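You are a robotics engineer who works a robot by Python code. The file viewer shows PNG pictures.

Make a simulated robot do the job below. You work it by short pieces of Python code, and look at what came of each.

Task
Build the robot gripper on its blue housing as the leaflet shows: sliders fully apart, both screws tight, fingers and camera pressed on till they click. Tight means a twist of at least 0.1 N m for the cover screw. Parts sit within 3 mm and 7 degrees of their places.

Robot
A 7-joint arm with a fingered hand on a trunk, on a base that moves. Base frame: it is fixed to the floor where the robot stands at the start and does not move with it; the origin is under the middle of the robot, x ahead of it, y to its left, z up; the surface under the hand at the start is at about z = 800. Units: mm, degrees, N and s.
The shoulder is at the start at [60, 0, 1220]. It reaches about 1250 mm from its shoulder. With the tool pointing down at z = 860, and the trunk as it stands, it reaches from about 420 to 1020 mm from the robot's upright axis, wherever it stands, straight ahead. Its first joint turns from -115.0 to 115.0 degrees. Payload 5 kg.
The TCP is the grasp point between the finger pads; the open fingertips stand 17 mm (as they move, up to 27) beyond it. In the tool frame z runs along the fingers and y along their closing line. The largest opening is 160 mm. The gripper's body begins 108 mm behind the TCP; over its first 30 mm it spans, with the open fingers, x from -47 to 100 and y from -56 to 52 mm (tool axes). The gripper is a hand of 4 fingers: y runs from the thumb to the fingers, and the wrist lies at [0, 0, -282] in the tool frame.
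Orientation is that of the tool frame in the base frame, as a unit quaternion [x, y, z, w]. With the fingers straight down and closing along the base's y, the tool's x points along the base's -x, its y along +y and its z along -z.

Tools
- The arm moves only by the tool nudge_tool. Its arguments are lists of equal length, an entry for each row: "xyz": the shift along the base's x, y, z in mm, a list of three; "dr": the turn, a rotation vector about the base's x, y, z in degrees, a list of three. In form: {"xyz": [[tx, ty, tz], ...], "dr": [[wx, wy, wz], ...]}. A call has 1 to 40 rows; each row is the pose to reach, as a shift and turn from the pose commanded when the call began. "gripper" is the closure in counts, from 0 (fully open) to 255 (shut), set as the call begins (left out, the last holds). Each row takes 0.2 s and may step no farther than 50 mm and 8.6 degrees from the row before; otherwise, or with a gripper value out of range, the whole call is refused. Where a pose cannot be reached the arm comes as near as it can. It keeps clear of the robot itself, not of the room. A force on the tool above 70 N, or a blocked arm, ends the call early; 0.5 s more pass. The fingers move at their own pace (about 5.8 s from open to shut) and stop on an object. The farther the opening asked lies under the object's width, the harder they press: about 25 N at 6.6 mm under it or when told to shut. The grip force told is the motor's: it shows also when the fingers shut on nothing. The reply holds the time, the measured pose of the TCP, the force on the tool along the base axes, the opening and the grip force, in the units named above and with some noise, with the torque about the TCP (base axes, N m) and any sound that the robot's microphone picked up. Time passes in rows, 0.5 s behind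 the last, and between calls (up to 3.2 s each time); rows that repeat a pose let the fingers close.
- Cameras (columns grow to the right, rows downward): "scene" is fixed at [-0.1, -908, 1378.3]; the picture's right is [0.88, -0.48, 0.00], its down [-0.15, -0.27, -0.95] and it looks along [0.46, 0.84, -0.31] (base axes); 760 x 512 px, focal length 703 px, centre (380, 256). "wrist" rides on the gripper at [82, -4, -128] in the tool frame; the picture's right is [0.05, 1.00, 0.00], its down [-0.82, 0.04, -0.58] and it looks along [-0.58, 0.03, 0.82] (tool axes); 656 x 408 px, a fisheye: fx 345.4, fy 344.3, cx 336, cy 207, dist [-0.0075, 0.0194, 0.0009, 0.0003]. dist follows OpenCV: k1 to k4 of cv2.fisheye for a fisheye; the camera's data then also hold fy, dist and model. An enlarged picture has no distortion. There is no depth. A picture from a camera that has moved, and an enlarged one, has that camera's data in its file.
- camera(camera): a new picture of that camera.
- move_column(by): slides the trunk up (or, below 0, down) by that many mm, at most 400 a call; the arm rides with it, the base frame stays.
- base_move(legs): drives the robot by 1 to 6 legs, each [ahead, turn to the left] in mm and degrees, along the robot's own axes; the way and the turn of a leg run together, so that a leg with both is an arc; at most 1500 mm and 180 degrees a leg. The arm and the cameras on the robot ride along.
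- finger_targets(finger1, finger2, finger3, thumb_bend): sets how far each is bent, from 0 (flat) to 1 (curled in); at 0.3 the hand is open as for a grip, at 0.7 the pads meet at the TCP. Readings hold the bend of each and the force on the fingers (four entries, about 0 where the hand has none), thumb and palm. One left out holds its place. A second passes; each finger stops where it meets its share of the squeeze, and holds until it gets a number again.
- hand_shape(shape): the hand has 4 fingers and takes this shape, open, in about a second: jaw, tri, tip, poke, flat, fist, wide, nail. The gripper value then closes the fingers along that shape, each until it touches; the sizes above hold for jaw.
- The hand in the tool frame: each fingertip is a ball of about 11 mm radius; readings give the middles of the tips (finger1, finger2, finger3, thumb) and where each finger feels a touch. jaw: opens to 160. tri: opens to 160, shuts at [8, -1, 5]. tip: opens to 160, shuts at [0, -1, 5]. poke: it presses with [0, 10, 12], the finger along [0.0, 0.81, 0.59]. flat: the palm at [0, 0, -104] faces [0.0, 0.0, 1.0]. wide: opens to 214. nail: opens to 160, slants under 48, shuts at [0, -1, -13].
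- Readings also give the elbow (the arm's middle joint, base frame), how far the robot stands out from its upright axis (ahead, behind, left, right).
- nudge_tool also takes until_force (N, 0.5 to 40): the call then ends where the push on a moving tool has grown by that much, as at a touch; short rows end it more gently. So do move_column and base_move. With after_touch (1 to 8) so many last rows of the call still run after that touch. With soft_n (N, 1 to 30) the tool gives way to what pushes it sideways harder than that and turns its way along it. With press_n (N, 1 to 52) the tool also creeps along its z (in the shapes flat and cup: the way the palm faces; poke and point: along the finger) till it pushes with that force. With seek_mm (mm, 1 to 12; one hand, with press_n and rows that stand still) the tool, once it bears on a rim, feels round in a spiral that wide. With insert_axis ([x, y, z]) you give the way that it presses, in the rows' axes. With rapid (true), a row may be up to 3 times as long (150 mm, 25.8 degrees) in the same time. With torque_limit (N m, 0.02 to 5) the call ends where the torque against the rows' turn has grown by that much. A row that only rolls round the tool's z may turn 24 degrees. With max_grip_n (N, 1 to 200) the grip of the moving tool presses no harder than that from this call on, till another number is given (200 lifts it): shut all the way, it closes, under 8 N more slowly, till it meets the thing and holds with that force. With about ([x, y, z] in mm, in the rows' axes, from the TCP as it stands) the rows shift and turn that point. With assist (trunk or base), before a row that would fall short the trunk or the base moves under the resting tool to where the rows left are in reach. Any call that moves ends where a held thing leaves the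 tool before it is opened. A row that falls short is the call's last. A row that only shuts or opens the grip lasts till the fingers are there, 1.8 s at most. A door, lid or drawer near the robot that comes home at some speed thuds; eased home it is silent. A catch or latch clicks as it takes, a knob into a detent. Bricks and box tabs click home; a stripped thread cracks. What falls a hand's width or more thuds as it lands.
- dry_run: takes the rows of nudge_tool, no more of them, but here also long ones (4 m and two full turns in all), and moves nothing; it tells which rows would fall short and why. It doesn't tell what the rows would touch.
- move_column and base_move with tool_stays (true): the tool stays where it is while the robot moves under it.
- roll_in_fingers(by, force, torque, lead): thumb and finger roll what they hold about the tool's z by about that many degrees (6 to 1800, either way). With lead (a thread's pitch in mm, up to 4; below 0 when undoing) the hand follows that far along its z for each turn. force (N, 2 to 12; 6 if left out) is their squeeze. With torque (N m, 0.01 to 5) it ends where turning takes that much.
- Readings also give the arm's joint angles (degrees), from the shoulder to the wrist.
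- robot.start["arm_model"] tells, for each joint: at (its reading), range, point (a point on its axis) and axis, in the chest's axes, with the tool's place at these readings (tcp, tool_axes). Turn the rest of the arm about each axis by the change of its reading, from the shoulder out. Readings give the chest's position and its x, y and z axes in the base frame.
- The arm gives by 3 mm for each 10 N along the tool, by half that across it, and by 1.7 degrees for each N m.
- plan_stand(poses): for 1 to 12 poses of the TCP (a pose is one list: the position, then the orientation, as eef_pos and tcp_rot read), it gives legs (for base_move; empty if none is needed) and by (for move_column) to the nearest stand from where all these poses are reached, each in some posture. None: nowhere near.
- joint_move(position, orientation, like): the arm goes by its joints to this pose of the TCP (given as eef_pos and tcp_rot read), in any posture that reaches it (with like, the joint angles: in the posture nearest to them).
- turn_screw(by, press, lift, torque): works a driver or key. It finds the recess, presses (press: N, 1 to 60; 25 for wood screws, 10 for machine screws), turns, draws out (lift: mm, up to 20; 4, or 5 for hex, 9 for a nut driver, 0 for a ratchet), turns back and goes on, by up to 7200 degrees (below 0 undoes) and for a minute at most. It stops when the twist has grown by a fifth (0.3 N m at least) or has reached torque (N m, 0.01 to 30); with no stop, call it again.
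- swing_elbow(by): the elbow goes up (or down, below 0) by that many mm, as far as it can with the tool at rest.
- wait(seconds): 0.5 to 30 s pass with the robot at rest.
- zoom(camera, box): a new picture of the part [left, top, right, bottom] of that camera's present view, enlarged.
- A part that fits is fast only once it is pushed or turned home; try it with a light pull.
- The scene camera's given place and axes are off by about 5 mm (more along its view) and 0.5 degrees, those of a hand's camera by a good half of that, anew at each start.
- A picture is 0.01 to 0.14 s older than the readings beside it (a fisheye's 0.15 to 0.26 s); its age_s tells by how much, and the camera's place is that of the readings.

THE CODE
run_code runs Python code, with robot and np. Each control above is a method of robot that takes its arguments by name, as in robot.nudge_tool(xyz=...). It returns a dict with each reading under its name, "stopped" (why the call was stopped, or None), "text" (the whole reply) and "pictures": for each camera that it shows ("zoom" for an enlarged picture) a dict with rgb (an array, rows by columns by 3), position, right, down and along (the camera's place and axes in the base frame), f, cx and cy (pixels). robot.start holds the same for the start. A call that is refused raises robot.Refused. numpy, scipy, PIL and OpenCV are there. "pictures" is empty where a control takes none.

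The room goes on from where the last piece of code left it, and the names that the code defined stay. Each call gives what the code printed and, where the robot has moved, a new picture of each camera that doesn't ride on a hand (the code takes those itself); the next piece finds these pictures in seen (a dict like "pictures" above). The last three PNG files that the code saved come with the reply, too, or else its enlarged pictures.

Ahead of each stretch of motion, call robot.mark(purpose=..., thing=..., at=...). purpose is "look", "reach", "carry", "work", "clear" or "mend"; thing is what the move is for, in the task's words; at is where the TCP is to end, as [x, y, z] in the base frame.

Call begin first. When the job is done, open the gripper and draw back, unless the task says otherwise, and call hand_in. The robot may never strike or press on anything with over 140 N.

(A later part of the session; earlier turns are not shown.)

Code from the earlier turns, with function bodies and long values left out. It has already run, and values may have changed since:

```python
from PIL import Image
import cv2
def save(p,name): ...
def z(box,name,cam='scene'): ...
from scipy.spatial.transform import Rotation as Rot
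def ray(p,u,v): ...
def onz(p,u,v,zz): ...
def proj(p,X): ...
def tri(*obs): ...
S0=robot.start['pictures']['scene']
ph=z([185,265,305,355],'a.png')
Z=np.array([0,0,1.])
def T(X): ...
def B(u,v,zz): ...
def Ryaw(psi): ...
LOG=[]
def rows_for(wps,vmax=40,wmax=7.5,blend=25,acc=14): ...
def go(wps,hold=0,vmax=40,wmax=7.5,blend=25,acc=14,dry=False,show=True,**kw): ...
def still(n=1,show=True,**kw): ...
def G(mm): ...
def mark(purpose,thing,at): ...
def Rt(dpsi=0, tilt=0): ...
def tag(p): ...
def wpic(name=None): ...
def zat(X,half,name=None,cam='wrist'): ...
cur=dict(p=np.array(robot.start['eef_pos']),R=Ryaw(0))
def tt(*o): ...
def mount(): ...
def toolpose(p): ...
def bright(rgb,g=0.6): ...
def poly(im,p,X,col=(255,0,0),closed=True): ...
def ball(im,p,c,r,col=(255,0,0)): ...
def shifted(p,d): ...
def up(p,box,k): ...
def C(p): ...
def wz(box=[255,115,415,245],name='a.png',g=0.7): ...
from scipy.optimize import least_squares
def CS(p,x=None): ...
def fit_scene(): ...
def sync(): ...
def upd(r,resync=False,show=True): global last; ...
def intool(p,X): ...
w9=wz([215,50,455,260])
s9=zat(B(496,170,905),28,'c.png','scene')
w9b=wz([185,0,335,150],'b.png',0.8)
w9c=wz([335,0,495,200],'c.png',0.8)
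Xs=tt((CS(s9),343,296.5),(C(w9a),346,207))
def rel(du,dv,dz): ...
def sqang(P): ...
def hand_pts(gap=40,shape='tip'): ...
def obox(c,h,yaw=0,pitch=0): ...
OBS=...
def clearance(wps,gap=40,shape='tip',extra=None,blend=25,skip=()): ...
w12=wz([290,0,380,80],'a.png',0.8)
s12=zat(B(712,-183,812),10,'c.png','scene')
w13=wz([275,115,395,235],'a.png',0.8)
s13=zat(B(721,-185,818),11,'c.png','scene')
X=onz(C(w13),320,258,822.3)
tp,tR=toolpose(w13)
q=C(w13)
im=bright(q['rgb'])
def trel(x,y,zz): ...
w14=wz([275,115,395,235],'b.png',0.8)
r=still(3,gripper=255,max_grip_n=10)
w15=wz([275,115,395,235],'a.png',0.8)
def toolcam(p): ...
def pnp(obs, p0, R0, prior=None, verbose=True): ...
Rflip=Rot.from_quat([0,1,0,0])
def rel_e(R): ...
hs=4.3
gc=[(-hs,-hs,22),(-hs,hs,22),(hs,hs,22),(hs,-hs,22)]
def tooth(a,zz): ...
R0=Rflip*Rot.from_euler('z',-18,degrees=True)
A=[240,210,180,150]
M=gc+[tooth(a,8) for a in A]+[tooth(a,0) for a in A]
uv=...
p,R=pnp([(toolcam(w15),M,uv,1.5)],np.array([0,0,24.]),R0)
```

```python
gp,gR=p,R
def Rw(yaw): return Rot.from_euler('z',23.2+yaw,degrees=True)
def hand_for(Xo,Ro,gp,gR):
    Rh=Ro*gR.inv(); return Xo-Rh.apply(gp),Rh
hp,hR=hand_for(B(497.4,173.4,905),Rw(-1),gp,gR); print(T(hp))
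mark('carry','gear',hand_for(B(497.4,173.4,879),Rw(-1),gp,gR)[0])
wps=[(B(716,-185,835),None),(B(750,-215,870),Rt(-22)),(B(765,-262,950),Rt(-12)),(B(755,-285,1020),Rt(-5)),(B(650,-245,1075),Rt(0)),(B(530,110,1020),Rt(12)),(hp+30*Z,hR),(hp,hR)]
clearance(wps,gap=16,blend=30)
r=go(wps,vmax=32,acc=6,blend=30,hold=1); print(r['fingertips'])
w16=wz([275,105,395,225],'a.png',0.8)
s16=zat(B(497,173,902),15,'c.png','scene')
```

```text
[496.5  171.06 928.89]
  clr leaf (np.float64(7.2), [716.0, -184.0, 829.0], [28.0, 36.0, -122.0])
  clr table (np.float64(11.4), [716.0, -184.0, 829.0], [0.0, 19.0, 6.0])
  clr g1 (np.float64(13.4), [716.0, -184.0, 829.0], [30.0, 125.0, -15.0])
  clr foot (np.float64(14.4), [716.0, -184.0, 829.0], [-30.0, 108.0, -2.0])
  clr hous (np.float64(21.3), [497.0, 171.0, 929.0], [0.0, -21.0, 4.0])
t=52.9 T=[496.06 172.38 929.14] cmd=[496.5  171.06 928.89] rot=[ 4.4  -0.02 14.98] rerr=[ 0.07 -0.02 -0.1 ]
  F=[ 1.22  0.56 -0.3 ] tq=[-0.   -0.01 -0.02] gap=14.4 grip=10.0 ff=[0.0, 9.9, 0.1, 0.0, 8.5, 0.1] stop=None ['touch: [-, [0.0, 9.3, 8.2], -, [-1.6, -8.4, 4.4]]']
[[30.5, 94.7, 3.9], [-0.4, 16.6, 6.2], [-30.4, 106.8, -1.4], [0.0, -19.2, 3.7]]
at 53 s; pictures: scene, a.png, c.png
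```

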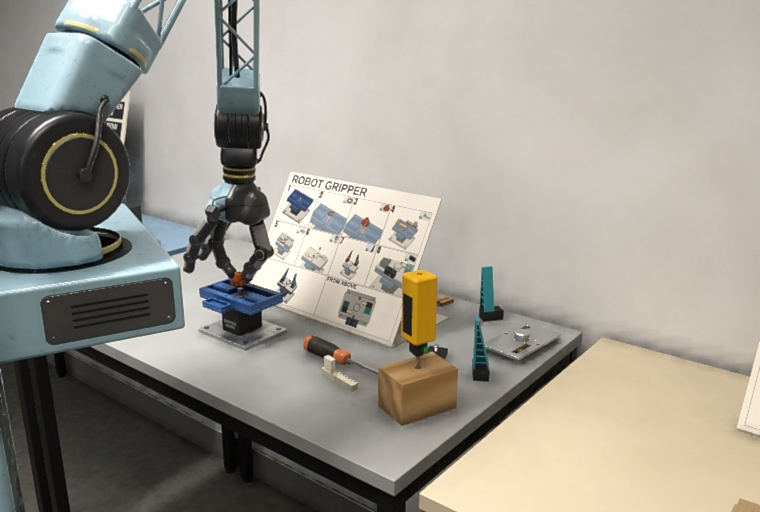

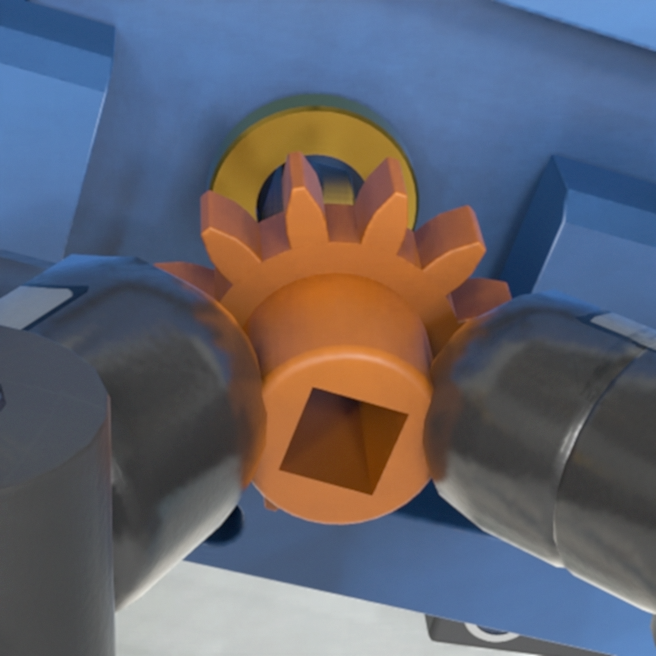

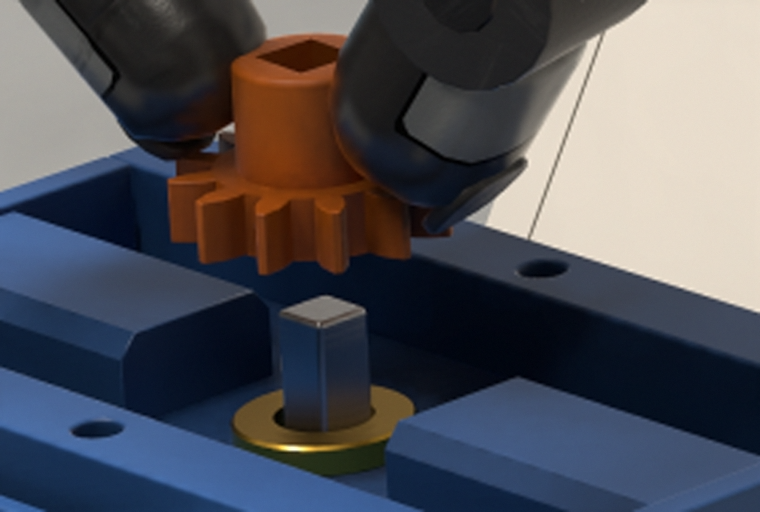

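```python
from scipy.ndimage import map_coordinates, gaussian_filter
def seg_pts(segs,step=2.0,trim=0.8,ns=None):
    P=[];D=[];out=[]
    for i,(a,b) in enumerate(segs):
        a=np.array(a,float);b=np.array(b,float);L=np.linalg.norm(b-a); n=max(1,int(L/step)) if ns is None else ns[i]; out.append(n)
        t=(np.arange(n)+.5)/n; P.append(a+(b-a)*t[:,None]); D.append(np.tile((b-a)/L,(n,1)))
    return np.vstack(P),np.vstack(D),out
def smooth(p):
    return gaussian_filter(np.sqrt(p['rgb'].astype(np.float32)*255),(1.0,1.0,0))
def find_edges(img,q,n,k,ok,thr=2.0):
    s=np.arange(-k-3,k+3.01,0.5); X=q[:,None,:]+s[None,:,None]*n[:,None,:]; t=np.c_[-n[:,1],n[:,0]]
    V_=np.mean([np.stack([map_coordinates(img[...,c],[X[...,1]+o*t[:,None,1],X[...,0]+o*t[:,None,0]],order=1,mode='nearest') for c in range(3)],-1) for o in (-1.5,0,1.5)],0)
    g=np.linalg.norm(V_[:,2:]-V_[:,:-2],axis=2); g=np.pad(g,((0,0),(1,1)))
    sc=g*np.exp(-0.5*(s/(0.9*k))**2); sc[:,:6]=0; sc[:,-6:]=0
    pk=(g>=np.roll(g,1,1))&(g>=np.roll(g,-1,1)); sc=sc*pk
    i=np.clip(sc.argmax(1),6,len(s)-7); r_=np.arange(len(q))
    a,b,c=g[r_,i-1],g[r_,i],g[r_,i+1]; off=s[i]+0.25*(a-c)/np.minimum(a-2*b+c,-1e-6)
    H_,W_=img.shape[:2]
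    good=(sc[r_,i]>0)&(b>thr)&(q[:,0]>k+3)&(q[:,0]<W_-k-4)&(q[:,1]>k+3)&(q[:,1]<H_-k-4)
    if ok is not None: good&=ok(V_[r_,i-6]**2/255,V_[r_,i+6]**2/255)
    return q+off[:,None]*n,good
def edgefit(fn,x0,prior,ks=(10,6,4,3),step=1.5,ok=None,draw=None,sig=0.25):
    # fn(x) -> list of (cam, world segments)
    x=np.array(x0,float); base=fn(x); imgs=[smooth(c) for c,_ in base]; NS=[seg_pts(s,step)[2] for _,s in base]
    for k in ks:
        data=[]
        for (c,s),img,ns in zip(fn(x),imgs,NS):
            P,D,_=seg_pts(s,ns=ns); q=np.atleast_2d(proj(c,P)); t=np.atleast_2d(proj(c,P+0.1*D))-q; t/=np.linalg.norm(t,axis=1)[:,None]; n=np.c_[t[:,1],-t[:,0]]
            e,good=find_edges(img,q,n,k,ok); data.append((e,n,good,np.linalg.norm(P.mean(0)-c['position'])/c['f']))
        def res(y):
            o=[]
            for (c,s),ns,(e,n,good,sc) in zip(fn(y),NS,data):
                P,_,_=seg_pts(s,ns=ns); d=((np.atleast_2d(proj(c,P))-e)*n).sum(1)[good]*sc/sig
                o.append(np.sign(d)*np.sqrt(np.log1p(d*d)))
            return np.r_[np.concatenate(o),(y-x0)/np.array(prior)]
        x=least_squares(res,x).x
    print('  edge pts',[int(d[2].sum()) for d in data],'med',np.round(np.median(np.abs(res(x)))*sig,3))
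    if draw:
        ims=[]
        for (c,s),(e,n,good,sc) in zip(fn(x),data):
            im=bright(c['rgb'],0.8)
            for a,b in s: poly(im,c,np.linspace(a,b,6),(255,0,0),False)
            for pt in e[good]: cv2.circle(im,(int(round(pt[0])),int(round(pt[1]))),1,(0,255,0),-1)
            ims.append(im)
        h=max(i.shape[0] for i in ims); Image.fromarray(np.hstack([np.pad(i,((0,h-i.shape[0]),(0,0),(0,0))) for i in ims[:3]])).save(draw)
    return x
def rect(u0,u1,v0,v1,zz): 
    c=[(u0,v0,zz),(u1,v0,zz),(u1,v1,zz),(u0,v1,zz)]; return [(c[i],c[(i+1)%4]) for i in range(4)]
def circ(u,v,zz,r,n=12,a0=0,a1=360):
    a=np.radians(np.linspace(a0,a1,n+1)); r=r/np.cos((a[1]-a[0])/2); c=[(u+r*np.cos(t),v+r*np.sin(t),zz) for t in a]; return list(zip(c[:-1],c[1:]))
def xf(segs,p,R):
    A=np.array(segs,float); return (p+R.apply(A.reshape(-1,3))).reshape(-1,2,3)
def isblue(c): return (c[:,2]>c[:,0]*1.22)&(c[:,2]>35)
def okblue(a,b): return isblue(a)|isblue(b)
HD=np.array([42,74.6,28.7,70.3,9.7,24,-1.2,35.2,3.0,-71.5,-47.5,27.8,-6.4,3.0])
def hous_segs(d=None,inner=True):
    a,b,c,e,bw,bs,bz,ho,hr,s0,s1,sv,sz,sw=HD if d is None else d
    s=rect(-a,a,-b,b,0)+circ(-ho,0,0,hr)+circ(ho,0,0,hr)+rect(s0,s1,-sv,sv,sz)+rect(s0+sw,s1-sw,-sv+sw,sv-sw,sz)
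    if inner: s+=rect(-c,c,-e,e,0)+[rect(-bw,bw,bs,e,bz)[i] for i in (0,1,3)]+[rect(-bw,bw,-bs,-e,bz)[i] for i in (0,1,3)]
    return s
def moved(c,x,about=None):
    q=dict(c); R=Rot.from_rotvec(np.radians(B(*x[3:6]))); o=c['position'] if about is None else about
    q['position']=o+R.apply(c['position']-o)+B(*x[:3])
    for k in ('right','down','along'): q[k]=R.apply(c[k])
    return q
def fn(x):
    s=xf(hous_segs(x[4:18]),B(*x[:3]),Rw(x[3])); e=np.r_[x[18:24]]
    return [(moved(C(w9b),e),s),(moved(C(w9c),e),s),(CS(s9),s),(CS(ph),s),(moved(C(w9),e),s)]
x=edgefit(fn,np.r_[497.4,173.4,887.7,-0.4,HD,np.zeros(6)],np.r_[2,2,2,1,np.ones(14),[.1]*3,[.03]*3],ks=(6,4,3),step=2.5,ok=okblue,draw='a.png'); print(x)
```

```text
edge pts [152, 252, 544, 556, 381] med 0.08
[497.22 173.52 887.74  -0.26  41.84  74.93  29.    70.13   9.56  23.92  -0.72  35.42   3.01 -72.02 -47.13  27.67  -5.98   2.67  -0.07   0.08   0.06   0.02
   0.     0.04]
at 53 s; pictures: none, as the robot has not moved
```

View /workdir/runs/start0/a.png

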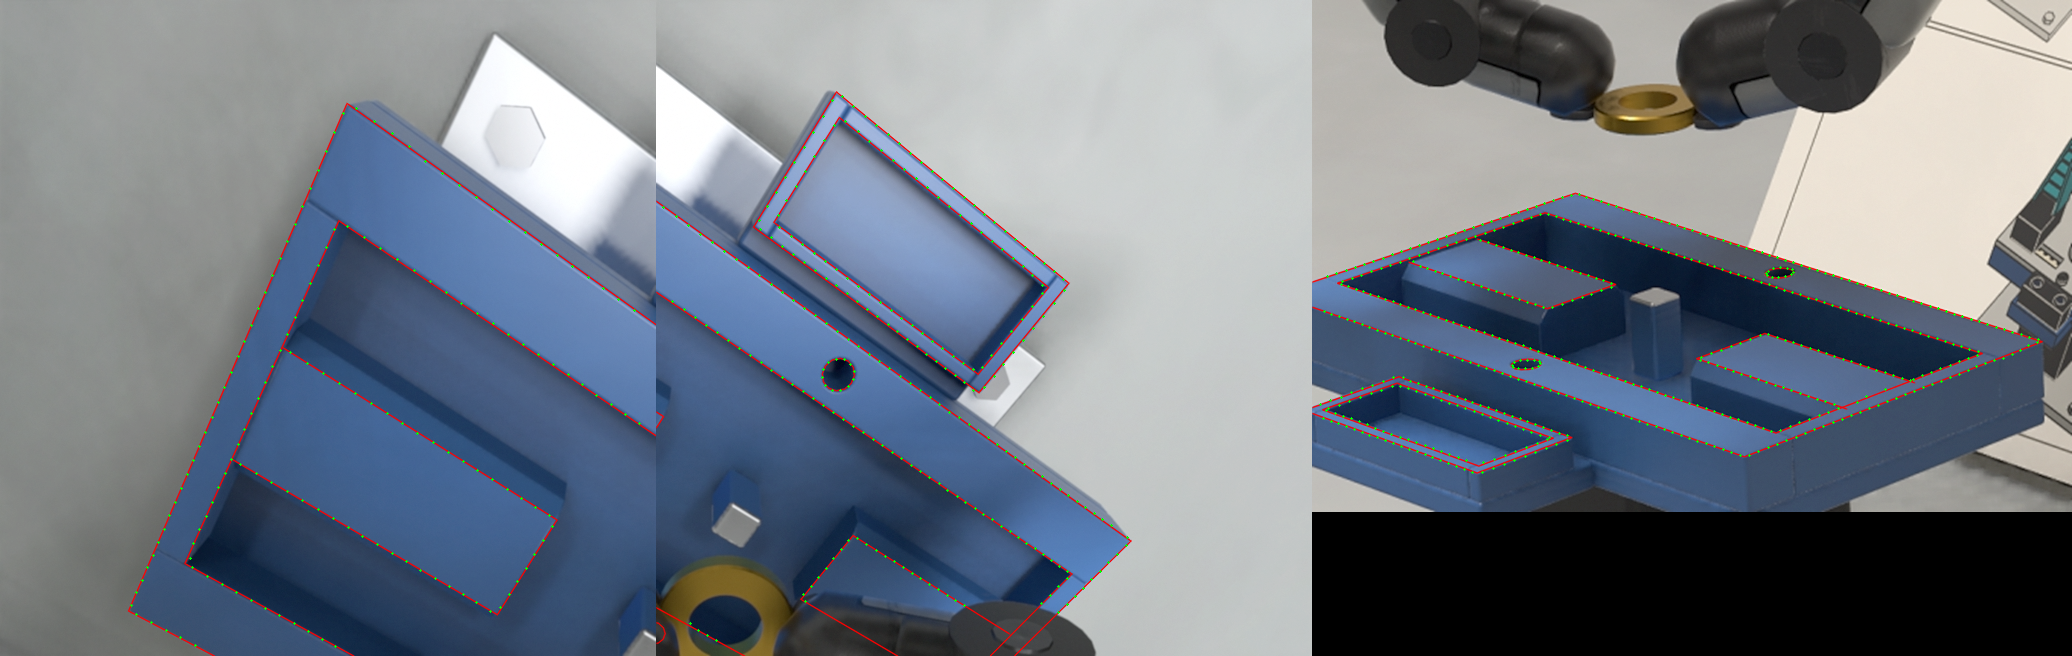

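```python
HP0=B(*x[:3]); HY=x[3]; HR=Rw(HY); HD=x[4:18].copy()
def Hc(X): return HR.inv().apply(np.array(X)-HP0)
def Hw(a,b,c): return HP0+HR.apply([a,b,c])
def He(R): return np.degrees((HR.inv()*R).as_euler('zyx'))
def localize(segs=None,draw=None,boxes=([170,60,340,290],[330,60,500,290]),ok=okblue):
    pics=[tag(robot.zoom(camera='wrist',box=list(b))['pictures']['zoom']) for b in boxes]
    s=xf(hous_segs() if segs is None else segs,HP0,HR); tp=toolpose(pics[0])[0]
    e0=np.r_[T(cur['p']-tp)*0.5,0,0,0]
    e=edgefit(lambda x:[(moved(C(p),x,tp),s) for p in pics],e0,[2,2,2,.4,.4,.4],ks=(14,9,5,3,3),step=2,ok=ok,draw=draw)
    print('  loc',e); 
    L=lambda p: moved(C(p),e,tp)
    L.tp=tp+B(*e[:3]); L.tR=Rot.from_rotvec(np.radians(B(*e[3:])))*toolpose(pics[0])[1]; L.pics=pics
    return L
L=localize(draw='loc.png')
A=[240,210,180,150]
M=gc+[tooth(a,8) for a in A]+[tooth(a,0) for a in A]
uv=[(313,387),(408,415),(373,494),(278,469),(205,232),(294,190),(397,196),(481,247),(206,193),(295,153),(392,158),(471,207)]
p,R=pnp([(toolcam(w16),M,uv,1.5)],np.array([0,0,24.]),R0); print(p,rel_e(R))
p,R=pnp([(L(w16),M,uv,1.5)],Hw(0,0,17),HR); print(Hc(p),He(R))
uvs=[(301,72),(256,56),(312,39),(169,180),(202,202),(262,210),(341,207),(172,242),(205,263),(264,274),(342,272),(411,257)]
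Ms=gc[:3]+[tooth(a,8) for a in (150,180,210,240)]+[tooth(a,0) for a in (150,180,210,240,270)]
print(proj(CS(s16),p+R.apply(Ms))-uvs)
p,R=pnp([(L(w16),M,uv,1.5),(CS(s16),Ms,uvs,1.5)],Hw(0,0,17),HR); print(Hc(p),He(R))
print('shaft',Hc(Xs), Hc(onz(CS(s16),323.5,311,892.5)))
```

```text
edge pts [282, 279] med 0.095
  loc [ 0.16 -0.19 -1.33 -0.06  0.06  0.09]
  rms 0.75 sd [0.22 0.12 0.57 0.38 0.51 0.36]
[-1.49 -0.25 25.04] [-16.51   0.67  -3.24]
  rms 0.75 sd [0.16 0.21 0.57 0.45 0.44 0.36]
[ 0.24  0.69 15.08] [-1.19  0.43  0.99]
[[ 0.63  5.36]
 [-0.56  5.15]
 [-1.29  4.86]
 [-1.06  3.13]
 [-3.    2.79]
 [-1.38  6.81]
 [-5.04  8.8 ]
 [-1.15  2.83]
 [-3.13  3.76]
 [-0.62  4.92]
 [-3.42  5.87]
 [-4.33  6.92]]
  rms 1.29 sd [0.07 0.09 0.09 0.31 0.26 0.27]
[ 0.15  0.38 15.81] [-1.31 -0.1   0.6 ]
shaft [ 0.25 -0.14  4.66] [ 0.1  -0.4   4.76]
at 53 s; pictures: loc.png
```

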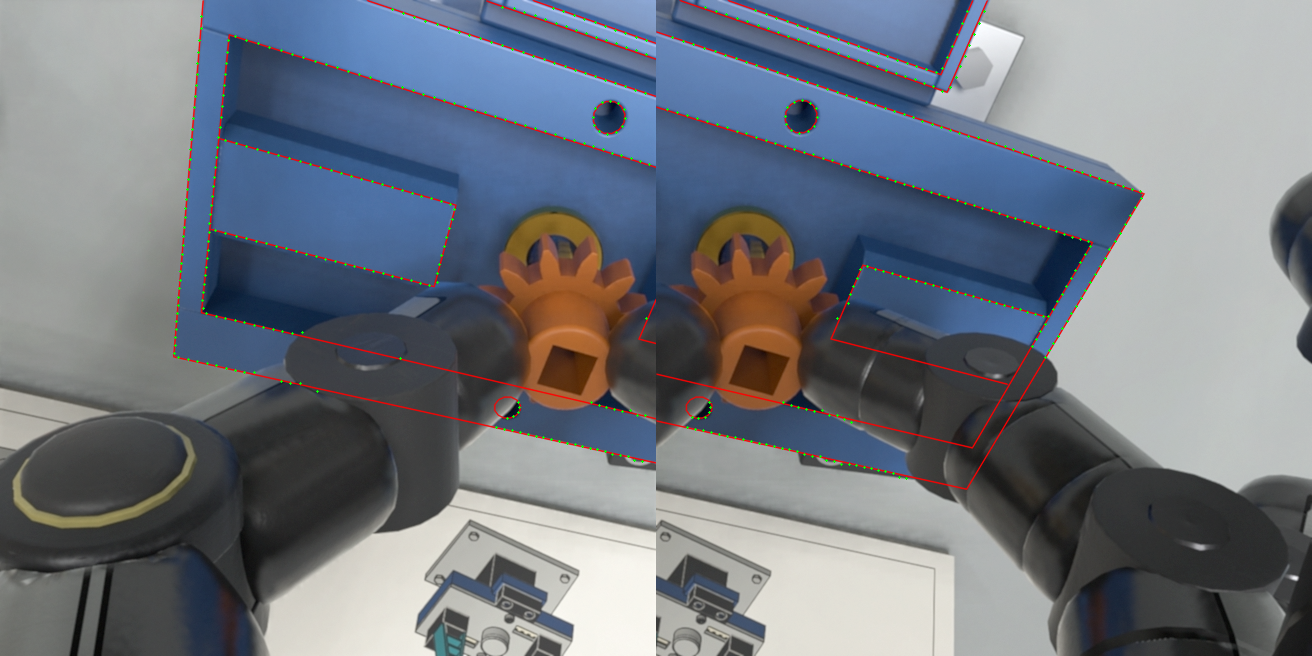

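```python
def rot_about(X,du=0,dv=0,dz=0,rv=(0,0,0)):
    Rr=Rot.from_rotvec(np.radians(B(*rv))); return (X+Rr.apply(cur['p']-X)+B(du,dv,dz),Rr*cur['R'])
gpt,gRt=L.tR.inv().apply(p-L.tp),L.tR.inv()*R
r=go([rot_about(p,0,-0.5,-9.5,(-0.5,0,0.6))],vmax=4,acc=2,hold=1)
L=localize(); print(Hc(L.tp+L.tR.apply(gpt)),He(L.tR*gRt))
w17=wz([275,105,395,225],'a.png',0.8)
s17=zat(B(497,173,902),15,'c.png','scene')
print(proj(CS(s17),L.tp+L.tR.apply(gpt+gRt.apply(Ms))).round().tolist())
```

```text
t=54.0 T=[496.13 172.52 919.25] cmd=[496.53 170.77 919.41] rot=[ 4.02 -0.27 15.48] rerr=[ 0.22 -0.33 -0.21]
  F=[-0.14  0.17 -0.1 ] tq=[-0.   -0.01  0.01] gap=14.4 grip=10.4 ff=[0.0, 9.9, 0.1, 0.0, 8.4, 0.0] stop=None ['touch: [-, [0.3, 10.2, 7.9], -, [-1.4, -9.1, 4.8]]']
  edge pts [287, 304] med 0.093
  loc [ 0.8   0.11  0.52 -0.12  0.03  0.09]
[0.99 0.66 7.77] [-0.82 -0.45  0.2 ]
[[307.0, 133.0], [260.0, 118.0], [315.0, 99.0], [176.0, 241.0], [207.0, 262.0], [269.0, 273.0], [344.0, 270.0], [180.0, 303.0], [211.0, 324.0], [273.0, 335.0], [348.0, 332.0], [416.0, 317.0]]
at 54 s; pictures: scene, a.png, c.png
```

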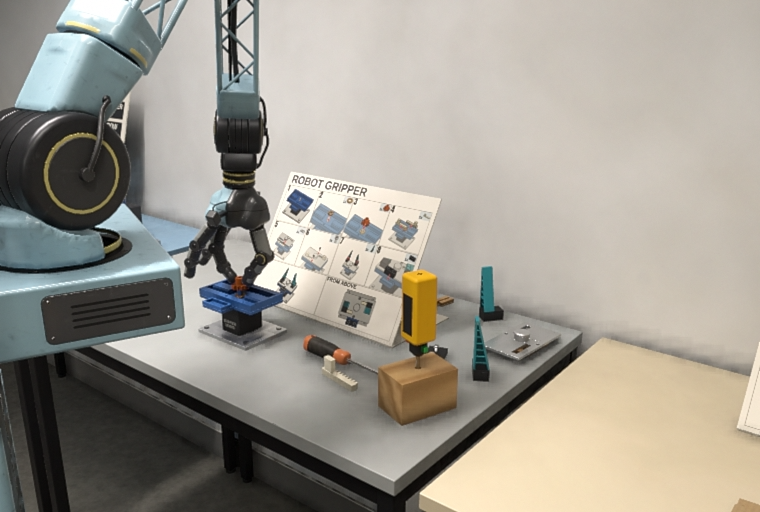

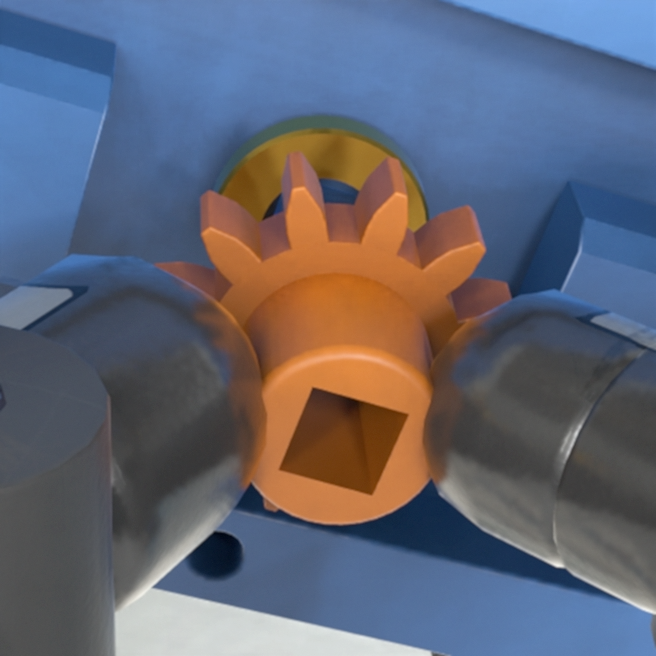

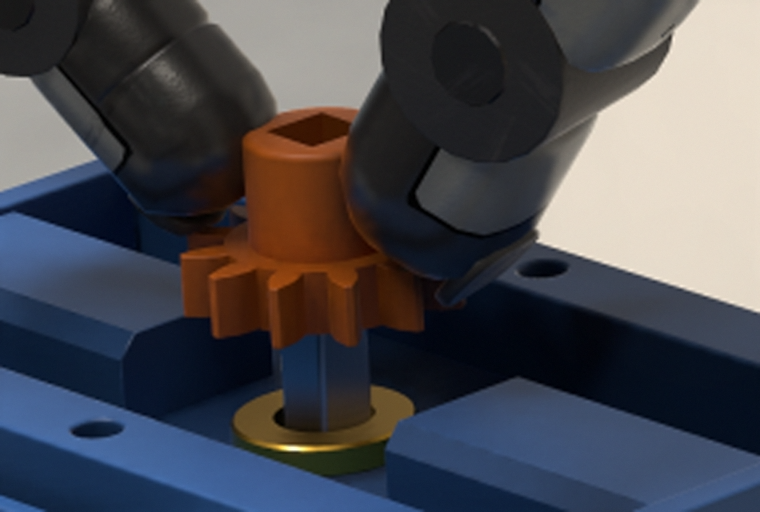

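```python
L=localize(); print(Hc(L.tp+L.tR.apply(gpt)),He(L.tR*gRt),L.pics[0]['age_s'],T(toolpose(L.pics[0])[0]))
s18=zat(B(497,173,902),15,'c.png','scene')
def shift(a,b,box):
    l,t,r_,bt=box; m=cv2.matchTemplate(b['rgb'],a['rgb'][t:bt,l:r_],cv2.TM_CCOEFF_NORMED); _,mx,_,(x_,y_)=cv2.minMaxLoc(m)
    sx=0.5*(m[y_,x_-1]-m[y_,x_+1])/(m[y_,x_-1]-2*mx+m[y_,x_+1]); sy=0.5*(m[y_-1,x_]-m[y_+1,x_])/(m[y_-1,x_]-2*mx+m[y_+1,x_])
    return np.array([x_+sx-l,y_+sy-t]),mx
print(shift(s16,s17,(170,40,400,240)),shift(s16,s18,(170,40,400,240)))
print([l['time'] for l in LOG])
```

```text
edge pts [287, 304] med 0.092
  loc [ 0.8   0.11  0.52 -0.12  0.03  0.09]
[0.99 0.66 7.77] [-0.82 -0.45  0.2 ] 0.171 [496.13 172.52 919.25]
(array([12.43, 74.16], dtype=float32), 0.9528099298477173) (array([12.41, 74.15], dtype=float32), 0.9526964426040649)
[0.9, 3.6, 4.6, 7.8, 9.2, 10.8, 11.8, 12.8, 13.7, 16.8, 18.2, 18.8, 20.4, 22.1, 28.8, 30.3, 31.7, 32.2, 33.5, 34.8, 35.7, 41.0, 43.1, 44.0, 45.8, 52.9, 54.0]
at 54 s; pictures: c.png
```

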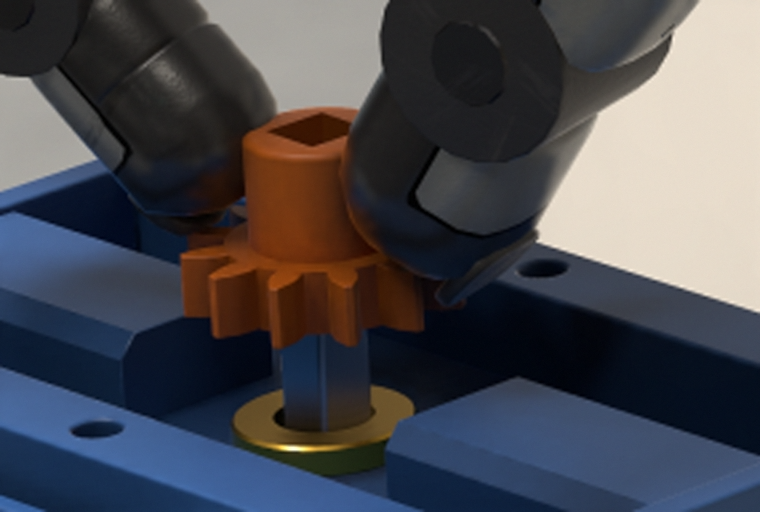

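```python
r=upd(robot.wait(seconds=0.5))
L=localize(); print(Hc(L.tp+L.tR.apply(gpt)),He(L.tR*gRt),L.pics[0]['age_s'])
s18=zat(B(497,173,902),15,'c.png','scene')
print(shift(s16,s18,(170,40,400,240)))
print((proj(CS(s18),L.tp+L.tR.apply(gpt+gRt.apply(Ms)))-uvs).mean(0))
```

```text
t=54.5 T=[495.98 172.73 919.4 ] cmd=[496.53 170.77 919.41] rot=[ 4.   -0.31 15.5 ] rerr=[ 0.21 -0.38 -0.2 ]
  F=[ 0.32 -0.79 -0.8 ] tq=[ 0.   -0.02  0.02] gap=14.4 grip=9.7 ff=[0.0, 9.9, 0.1, 0.1, 8.5, 0.0] stop=None ['mean force: [-0.02, -0.02, 0.12]', 'touch: [-, [0.0, 9.8, 7.8], -, [-1.1, -8.9, 5.1]]']
  edge pts [289, 309] med 0.086
  loc [ 1.19 -0.31 -0.68 -0.1   0.08  0.08]
[1.24 0.45 6.73] [-0.82 -0.44  0.2 ] 0.183
(array([10.06, 72.3 ], dtype=float32), 0.9540631771087646)
[ 8.86 68.93]
at 54 s; pictures: scene, c.png
```

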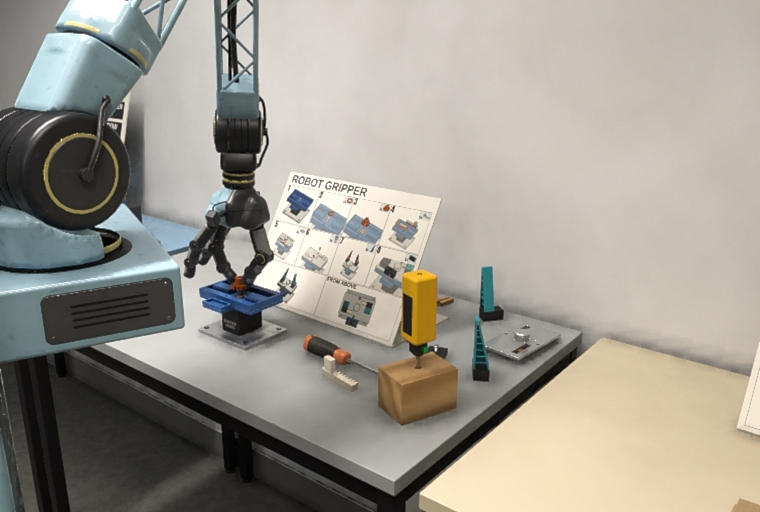

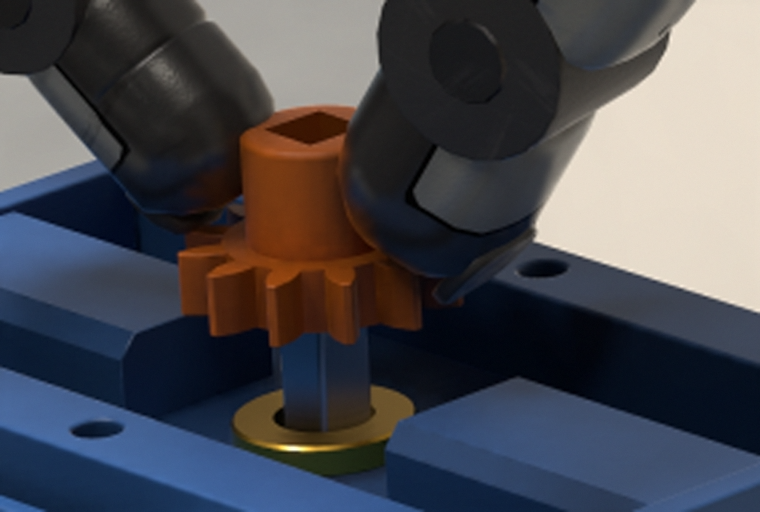

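```python
r=go([(rel(-1.2,-0.6,-0.7),None)],hold=3)
L=localize(); print(Hc(L.tp+L.tR.apply(gpt)),He(L.tR*gRt),L.pics[0]['age_s'])
s18=zat(B(497,173,902),15,'c.png','scene')
print(shift(s16,s18,(170,40,400,240)))
print((proj(CS(s18),L.tp+L.tR.apply(gpt+gRt.apply(Ms)))-uvs).mean(0))
```

```text
t=55.3 T=[496.56 171.06 920.09] cmd=[495.33 170.17 918.71] rot=[ 3.95 -0.32 15.48] rerr=[ 0.16 -0.39 -0.22]
  F=[ 0.34 -0.47 -0.3 ] tq=[ 0.01 -0.02 -0.03] gap=14.4 grip=10.6 ff=[0.0, 9.9, 0.1, 0.0, 8.4, 0.0] stop=None ['mean force: [0.15, -0.37, 0.14]', 'touch: [-, [0.6, 9.7, 8.3], -, [-1.5, -9.4, 4.7]]']
  edge pts [289, 316] med 0.087
  loc [-0.13  0.94 -1.53 -0.03  0.07  0.1 ]
[0.5  0.03 6.56] [-0.81 -0.46  0.23] 0.193
(array([ 8.71, 76.01], dtype=float32), 0.9490688443183899)
[ 6.56 72.69]
at 55 s; pictures: scene, c.png
```

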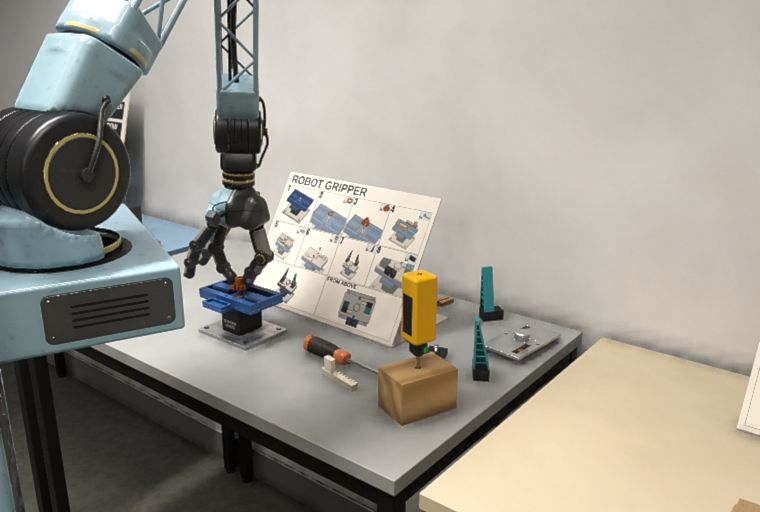

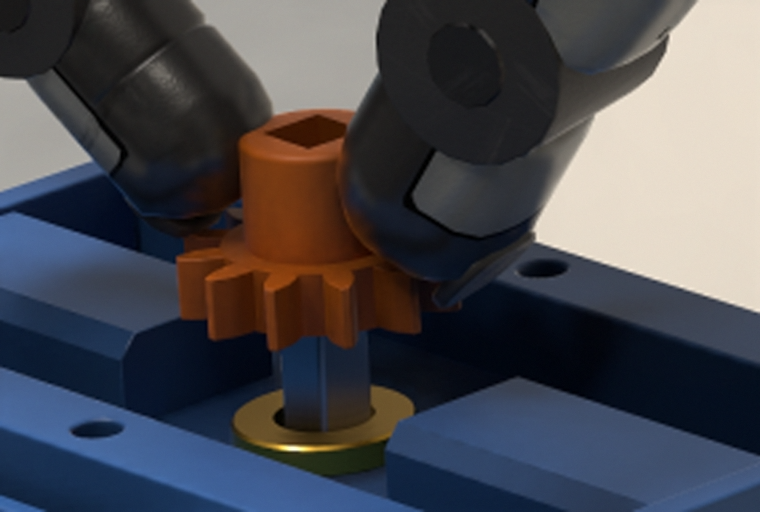

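```python
r=go([(rel(-0.55,0,-0.6),None),(rel(-0.55,0,-15),None)],vmax=2,acc=0.8,blend=0,until_force=4,hold=2); print(r['fingertips'])
L=localize(); print(Hc(L.tp+L.tR.apply(gpt)),He(L.tR*gRt))
w17=wz([275,105,395,225],'a.png',0.8)
s18=zat(B(497,173,902),15,'c.png','scene')
print(shift(s16,s18,(170,40,400,240)))
```

```text
t=57.9 T=[495.01 171.4  906.23] cmd=[495.01 171.4  906.23] rot=[ 3.96 -0.2  15.5 ] rerr=[0. 0. 0.]
  F=[-0.09  0.8   1.4 ] tq=[ 0.04 -0.01  0.01] gap=14.3 grip=10.0 ff=[0.1, 11.1, 0.0, 0.1, 10.6, 0.1] stop=stopped in row 10: the force on the tool changed by as much as was asked; the commanded pose now lies on the row's line, as far along as the tool got ['touch: [-, [-1.4, 9.8, 7.4], -, [0.7, -9.8, 6.0]]']
[[30.5, 94.7, 3.9], [-0.4, 16.6, 6.2], [-30.4, 106.8, -1.4], [0.0, -19.2, 3.7]]
  edge pts [284, 324] med 0.097
  loc [ 0.63  0.13 -0.97  0.06 -0.08  0.11]
[-0.26 -0.4  -6.74] [-0.78 -0.5   0.31]
(array([ 11.44, 180.45], dtype=float32), 0.9067716598510742)
at 58 s; pictures: scene, a.png, c.png
```

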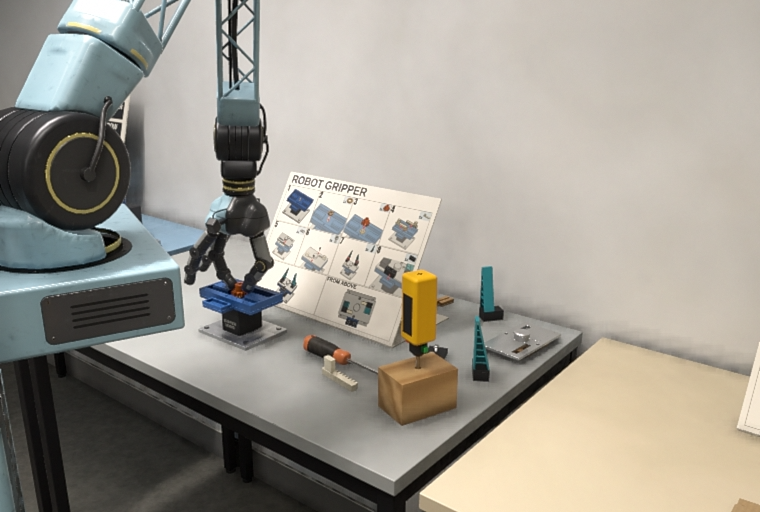

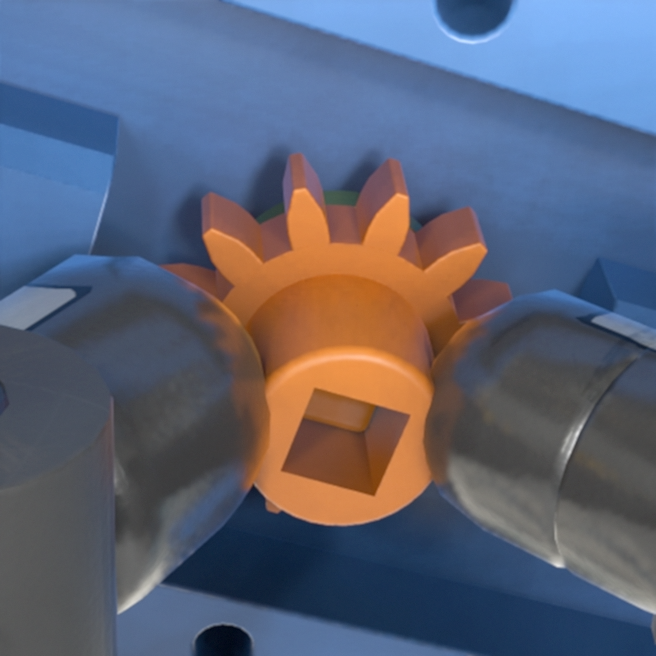

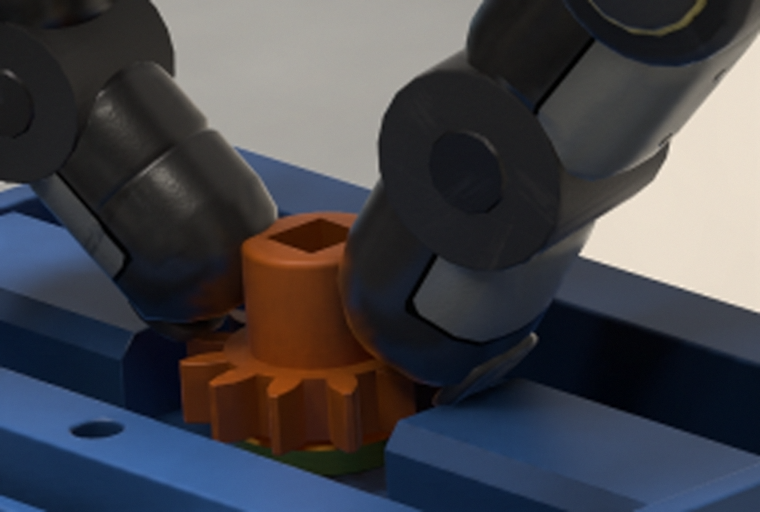

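```python
mark('clear','gear',B(495,171,950))
r=go([(rel(0,0,1.2),None)],gripper=G(27),max_grip_n=200,hold=2)
s18=zat(B(497,173,895),15,'a.png','scene')
sr=z([312,345,372,398],'b.png'); tag(sr)
```

```text
t=59.0 T=[494.46 170.65 907.01] cmd=[495.01 171.4  907.43] rot=[ 3.89 -0.28 15.54] rerr=[-0.06 -0.09  0.04]
  F=[-0.59  0.91  2.  ] tq=[-0.02 -0.01  0.  ] gap=28.1 grip=0.1 ff=[0.0, 0.0, 0.0, 0.0, 2.3, 0.0] stop=None ['mean force: [-0.05, 1.21, 0.88]', 'touch: [-, -, -, [8.5, -27.6, 17.6]]']
at 59 s; pictures: scene, a.png, b.png
```

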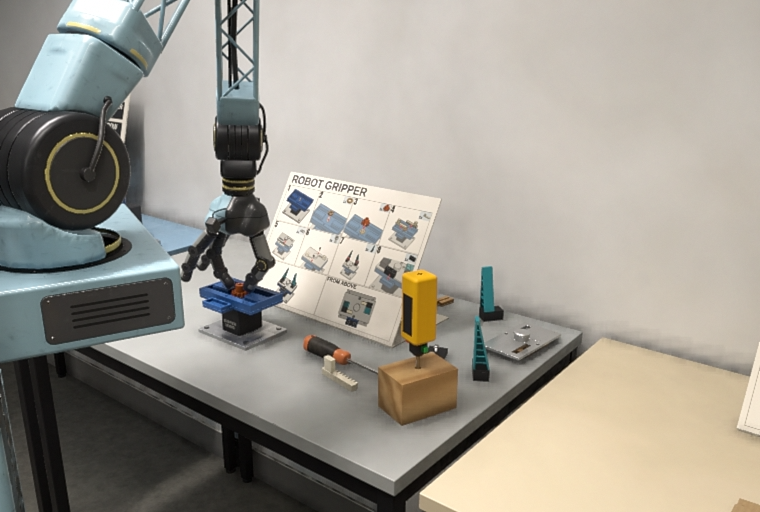

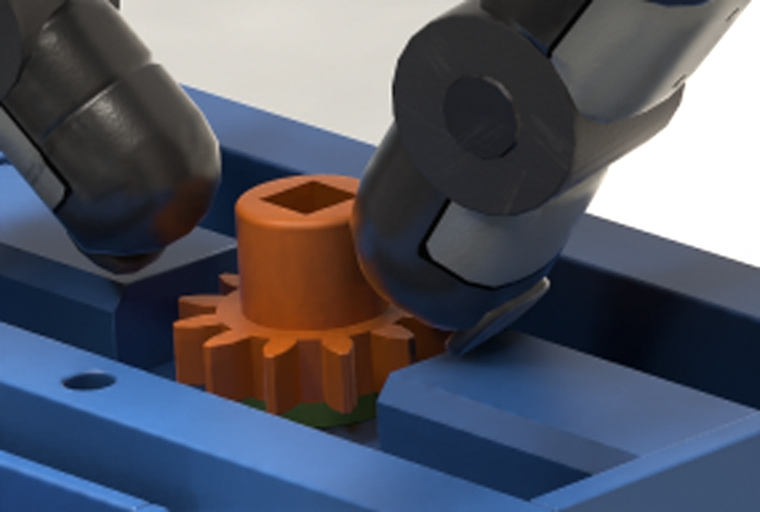

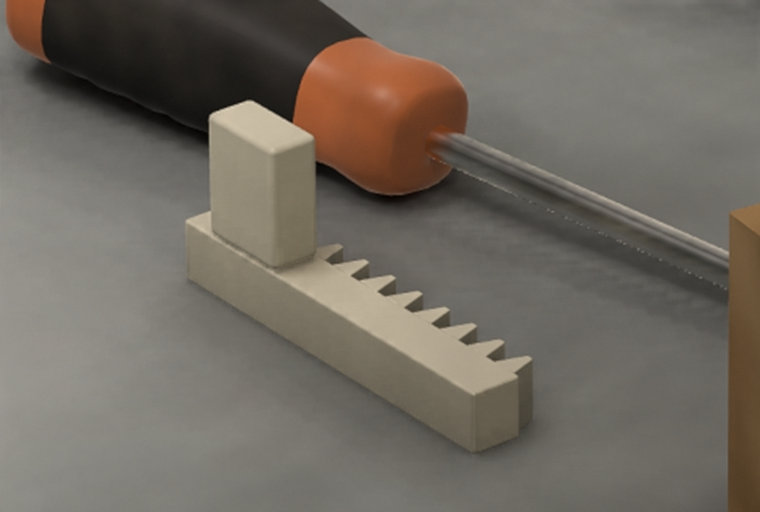

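```python
print(proj(CS(s18),[Hw(0,0,zz) for zz in (13,14,15)]))
q=CS(sr)
zb=800.2
a=onz(q,188,279,zb); b=onz(q,475,453,zb); c=onz(q,520,434,zb); print(T(a),T(b),T(c),np.linalg.norm(a-b),np.linalg.norm(c-b),np.degrees(np.arctan2(*T(a-b)[1::-1])))
def height(q,X,u,v):
    zs=np.linspace(X[2]-150,X[2]+300,4501); pp=proj(q,np.c_[np.full(len(zs),X[0]),np.full(len(zs),X[1]),zs]); i=np.linalg.norm(pp-[u,v],axis=1).argmin(); return zs[i]-X[2]
h=height(q,b,475,395); print(h,height(q,a,185,221))
a2=onz(q,212,232,zb+h); b2=onz(q,275,268,zb+h); c2=onz(q,316,256,zb+h); print(T(a2),T(b2),T(c2),height(q,b2,273,153))
print([T(onz(q,*uv,zb+h)) for uv in [(340,244),(365,260),(392,276),(419,292),(446,308),(473,324),(501,340),(530,357)]])
print('driver',T(onz(CS(S0),306,342,814)),T(onz(q,440,145,812)),T(onz(q,730,272,806)))
for uv in [(378,405),(402,426),(457,405)]: print('blk',T(onz(CS(S0),*uv,800)))
print(height(CS(S0),onz(CS(S0),402,426,800),402,386))
```

```text
[[308.77 199.86]
 [308.3  192.18]
 [307.83 184.49]]
[461.54 -72.91 800.2 ] [ 444.61 -155.4   800.2 ] [ 454.61 -157.2   800.2 ] 84.2049810508612 10.159009074810015 78.40147749120727
11.299999999999955 11.799999999999955
[461.74 -78.92 811.5 ] [458.35 -97.18 811.5 ] [466.38 -99.87 811.5 ] 22.799999999999955
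[array([ 472.57, -100.17,  811.5 ]), array([ 470.67, -107.78,  811.5 ]), array([ 469.01, -115.6 ,  811.5 ]), array([ 467.36, -123.35,  811.5 ]), array([ 465.73, -131.02,  811.5 ]), array([ 464.12, -138.62,  811.5 ]), array([ 462.63, -146.29,  811.5 ]), array([ 460.98, -154.26,  811.5 ])]
driver [518.67  19.99 814.  ] [513.33 -89.14 812.  ] [ 516.04 -155.46  806.  ]
blk [ 438.15 -216.01  800.  ]
blk [ 411.26 -283.71  800.  ]
blk [ 517.24 -316.14  800.  ]
68.39999999999998
at 59 s; pictures: none, as the robot has not moved
```

```python
OBS['blk']=obox((478,-266,834),(56,37,34),-19)
mark('reach','slider',B(464.5,-89,832))
wps=[(B(495,168,950),Rt(12)),(B(470,-50,930),Rt(-10)),(B(464.5,-88.5,885),Rt(-11.6)),(B(464.5,-88.5,862),None)]
clearance(wps,gap=30,skip=('hous',))
r=go(wps,gripper=G(30),acc=10,hold=3)
w19=wz([190,80,400,220],'a.png',1)
s19=zat(B(460,-115,830),24,'c.png','scene')
sg=zat(B(497,173,890),11,'b.png','scene')
```

```text
clr table (np.float64(44.0), [464.0, -88.0, 862.0], [0.0, 26.0, 6.0])
  clr blk (np.float64(61.9), [464.0, -88.0, 862.0], [0.0, -64.0, -55.0])
  clr drv (np.float64(64.9), [464.0, -88.0, 862.0], [0.0, -64.0, -55.0])
  clr leaf (np.float64(106.0), [464.0, -88.0, 862.0], [-30.0, 108.0, -2.0])
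  clr foot (np.float64(106.3), [464.0, -88.0, 862.0], [-30.0, 108.0, -2.0])
t=62.3 T=[464.1  -90.39 859.69] cmd=[464.5 -88.5 862. ] rot=[ -0.04   0.23 -11.13] rerr=[-0.02  0.23  0.47]
  F=[ 0.04  0.85 -0.3 ] tq=[ 0.    0.01 -0.01] gap=30.5 grip=0.0 ff=[0.1, 0.1, 0.0, 0.0, 0.0, 0.0] stop=None ['mean force: [0.19, -0.19, -0.01]']
at 62 s; pictures: scene, a.png, c.png, b.png
```

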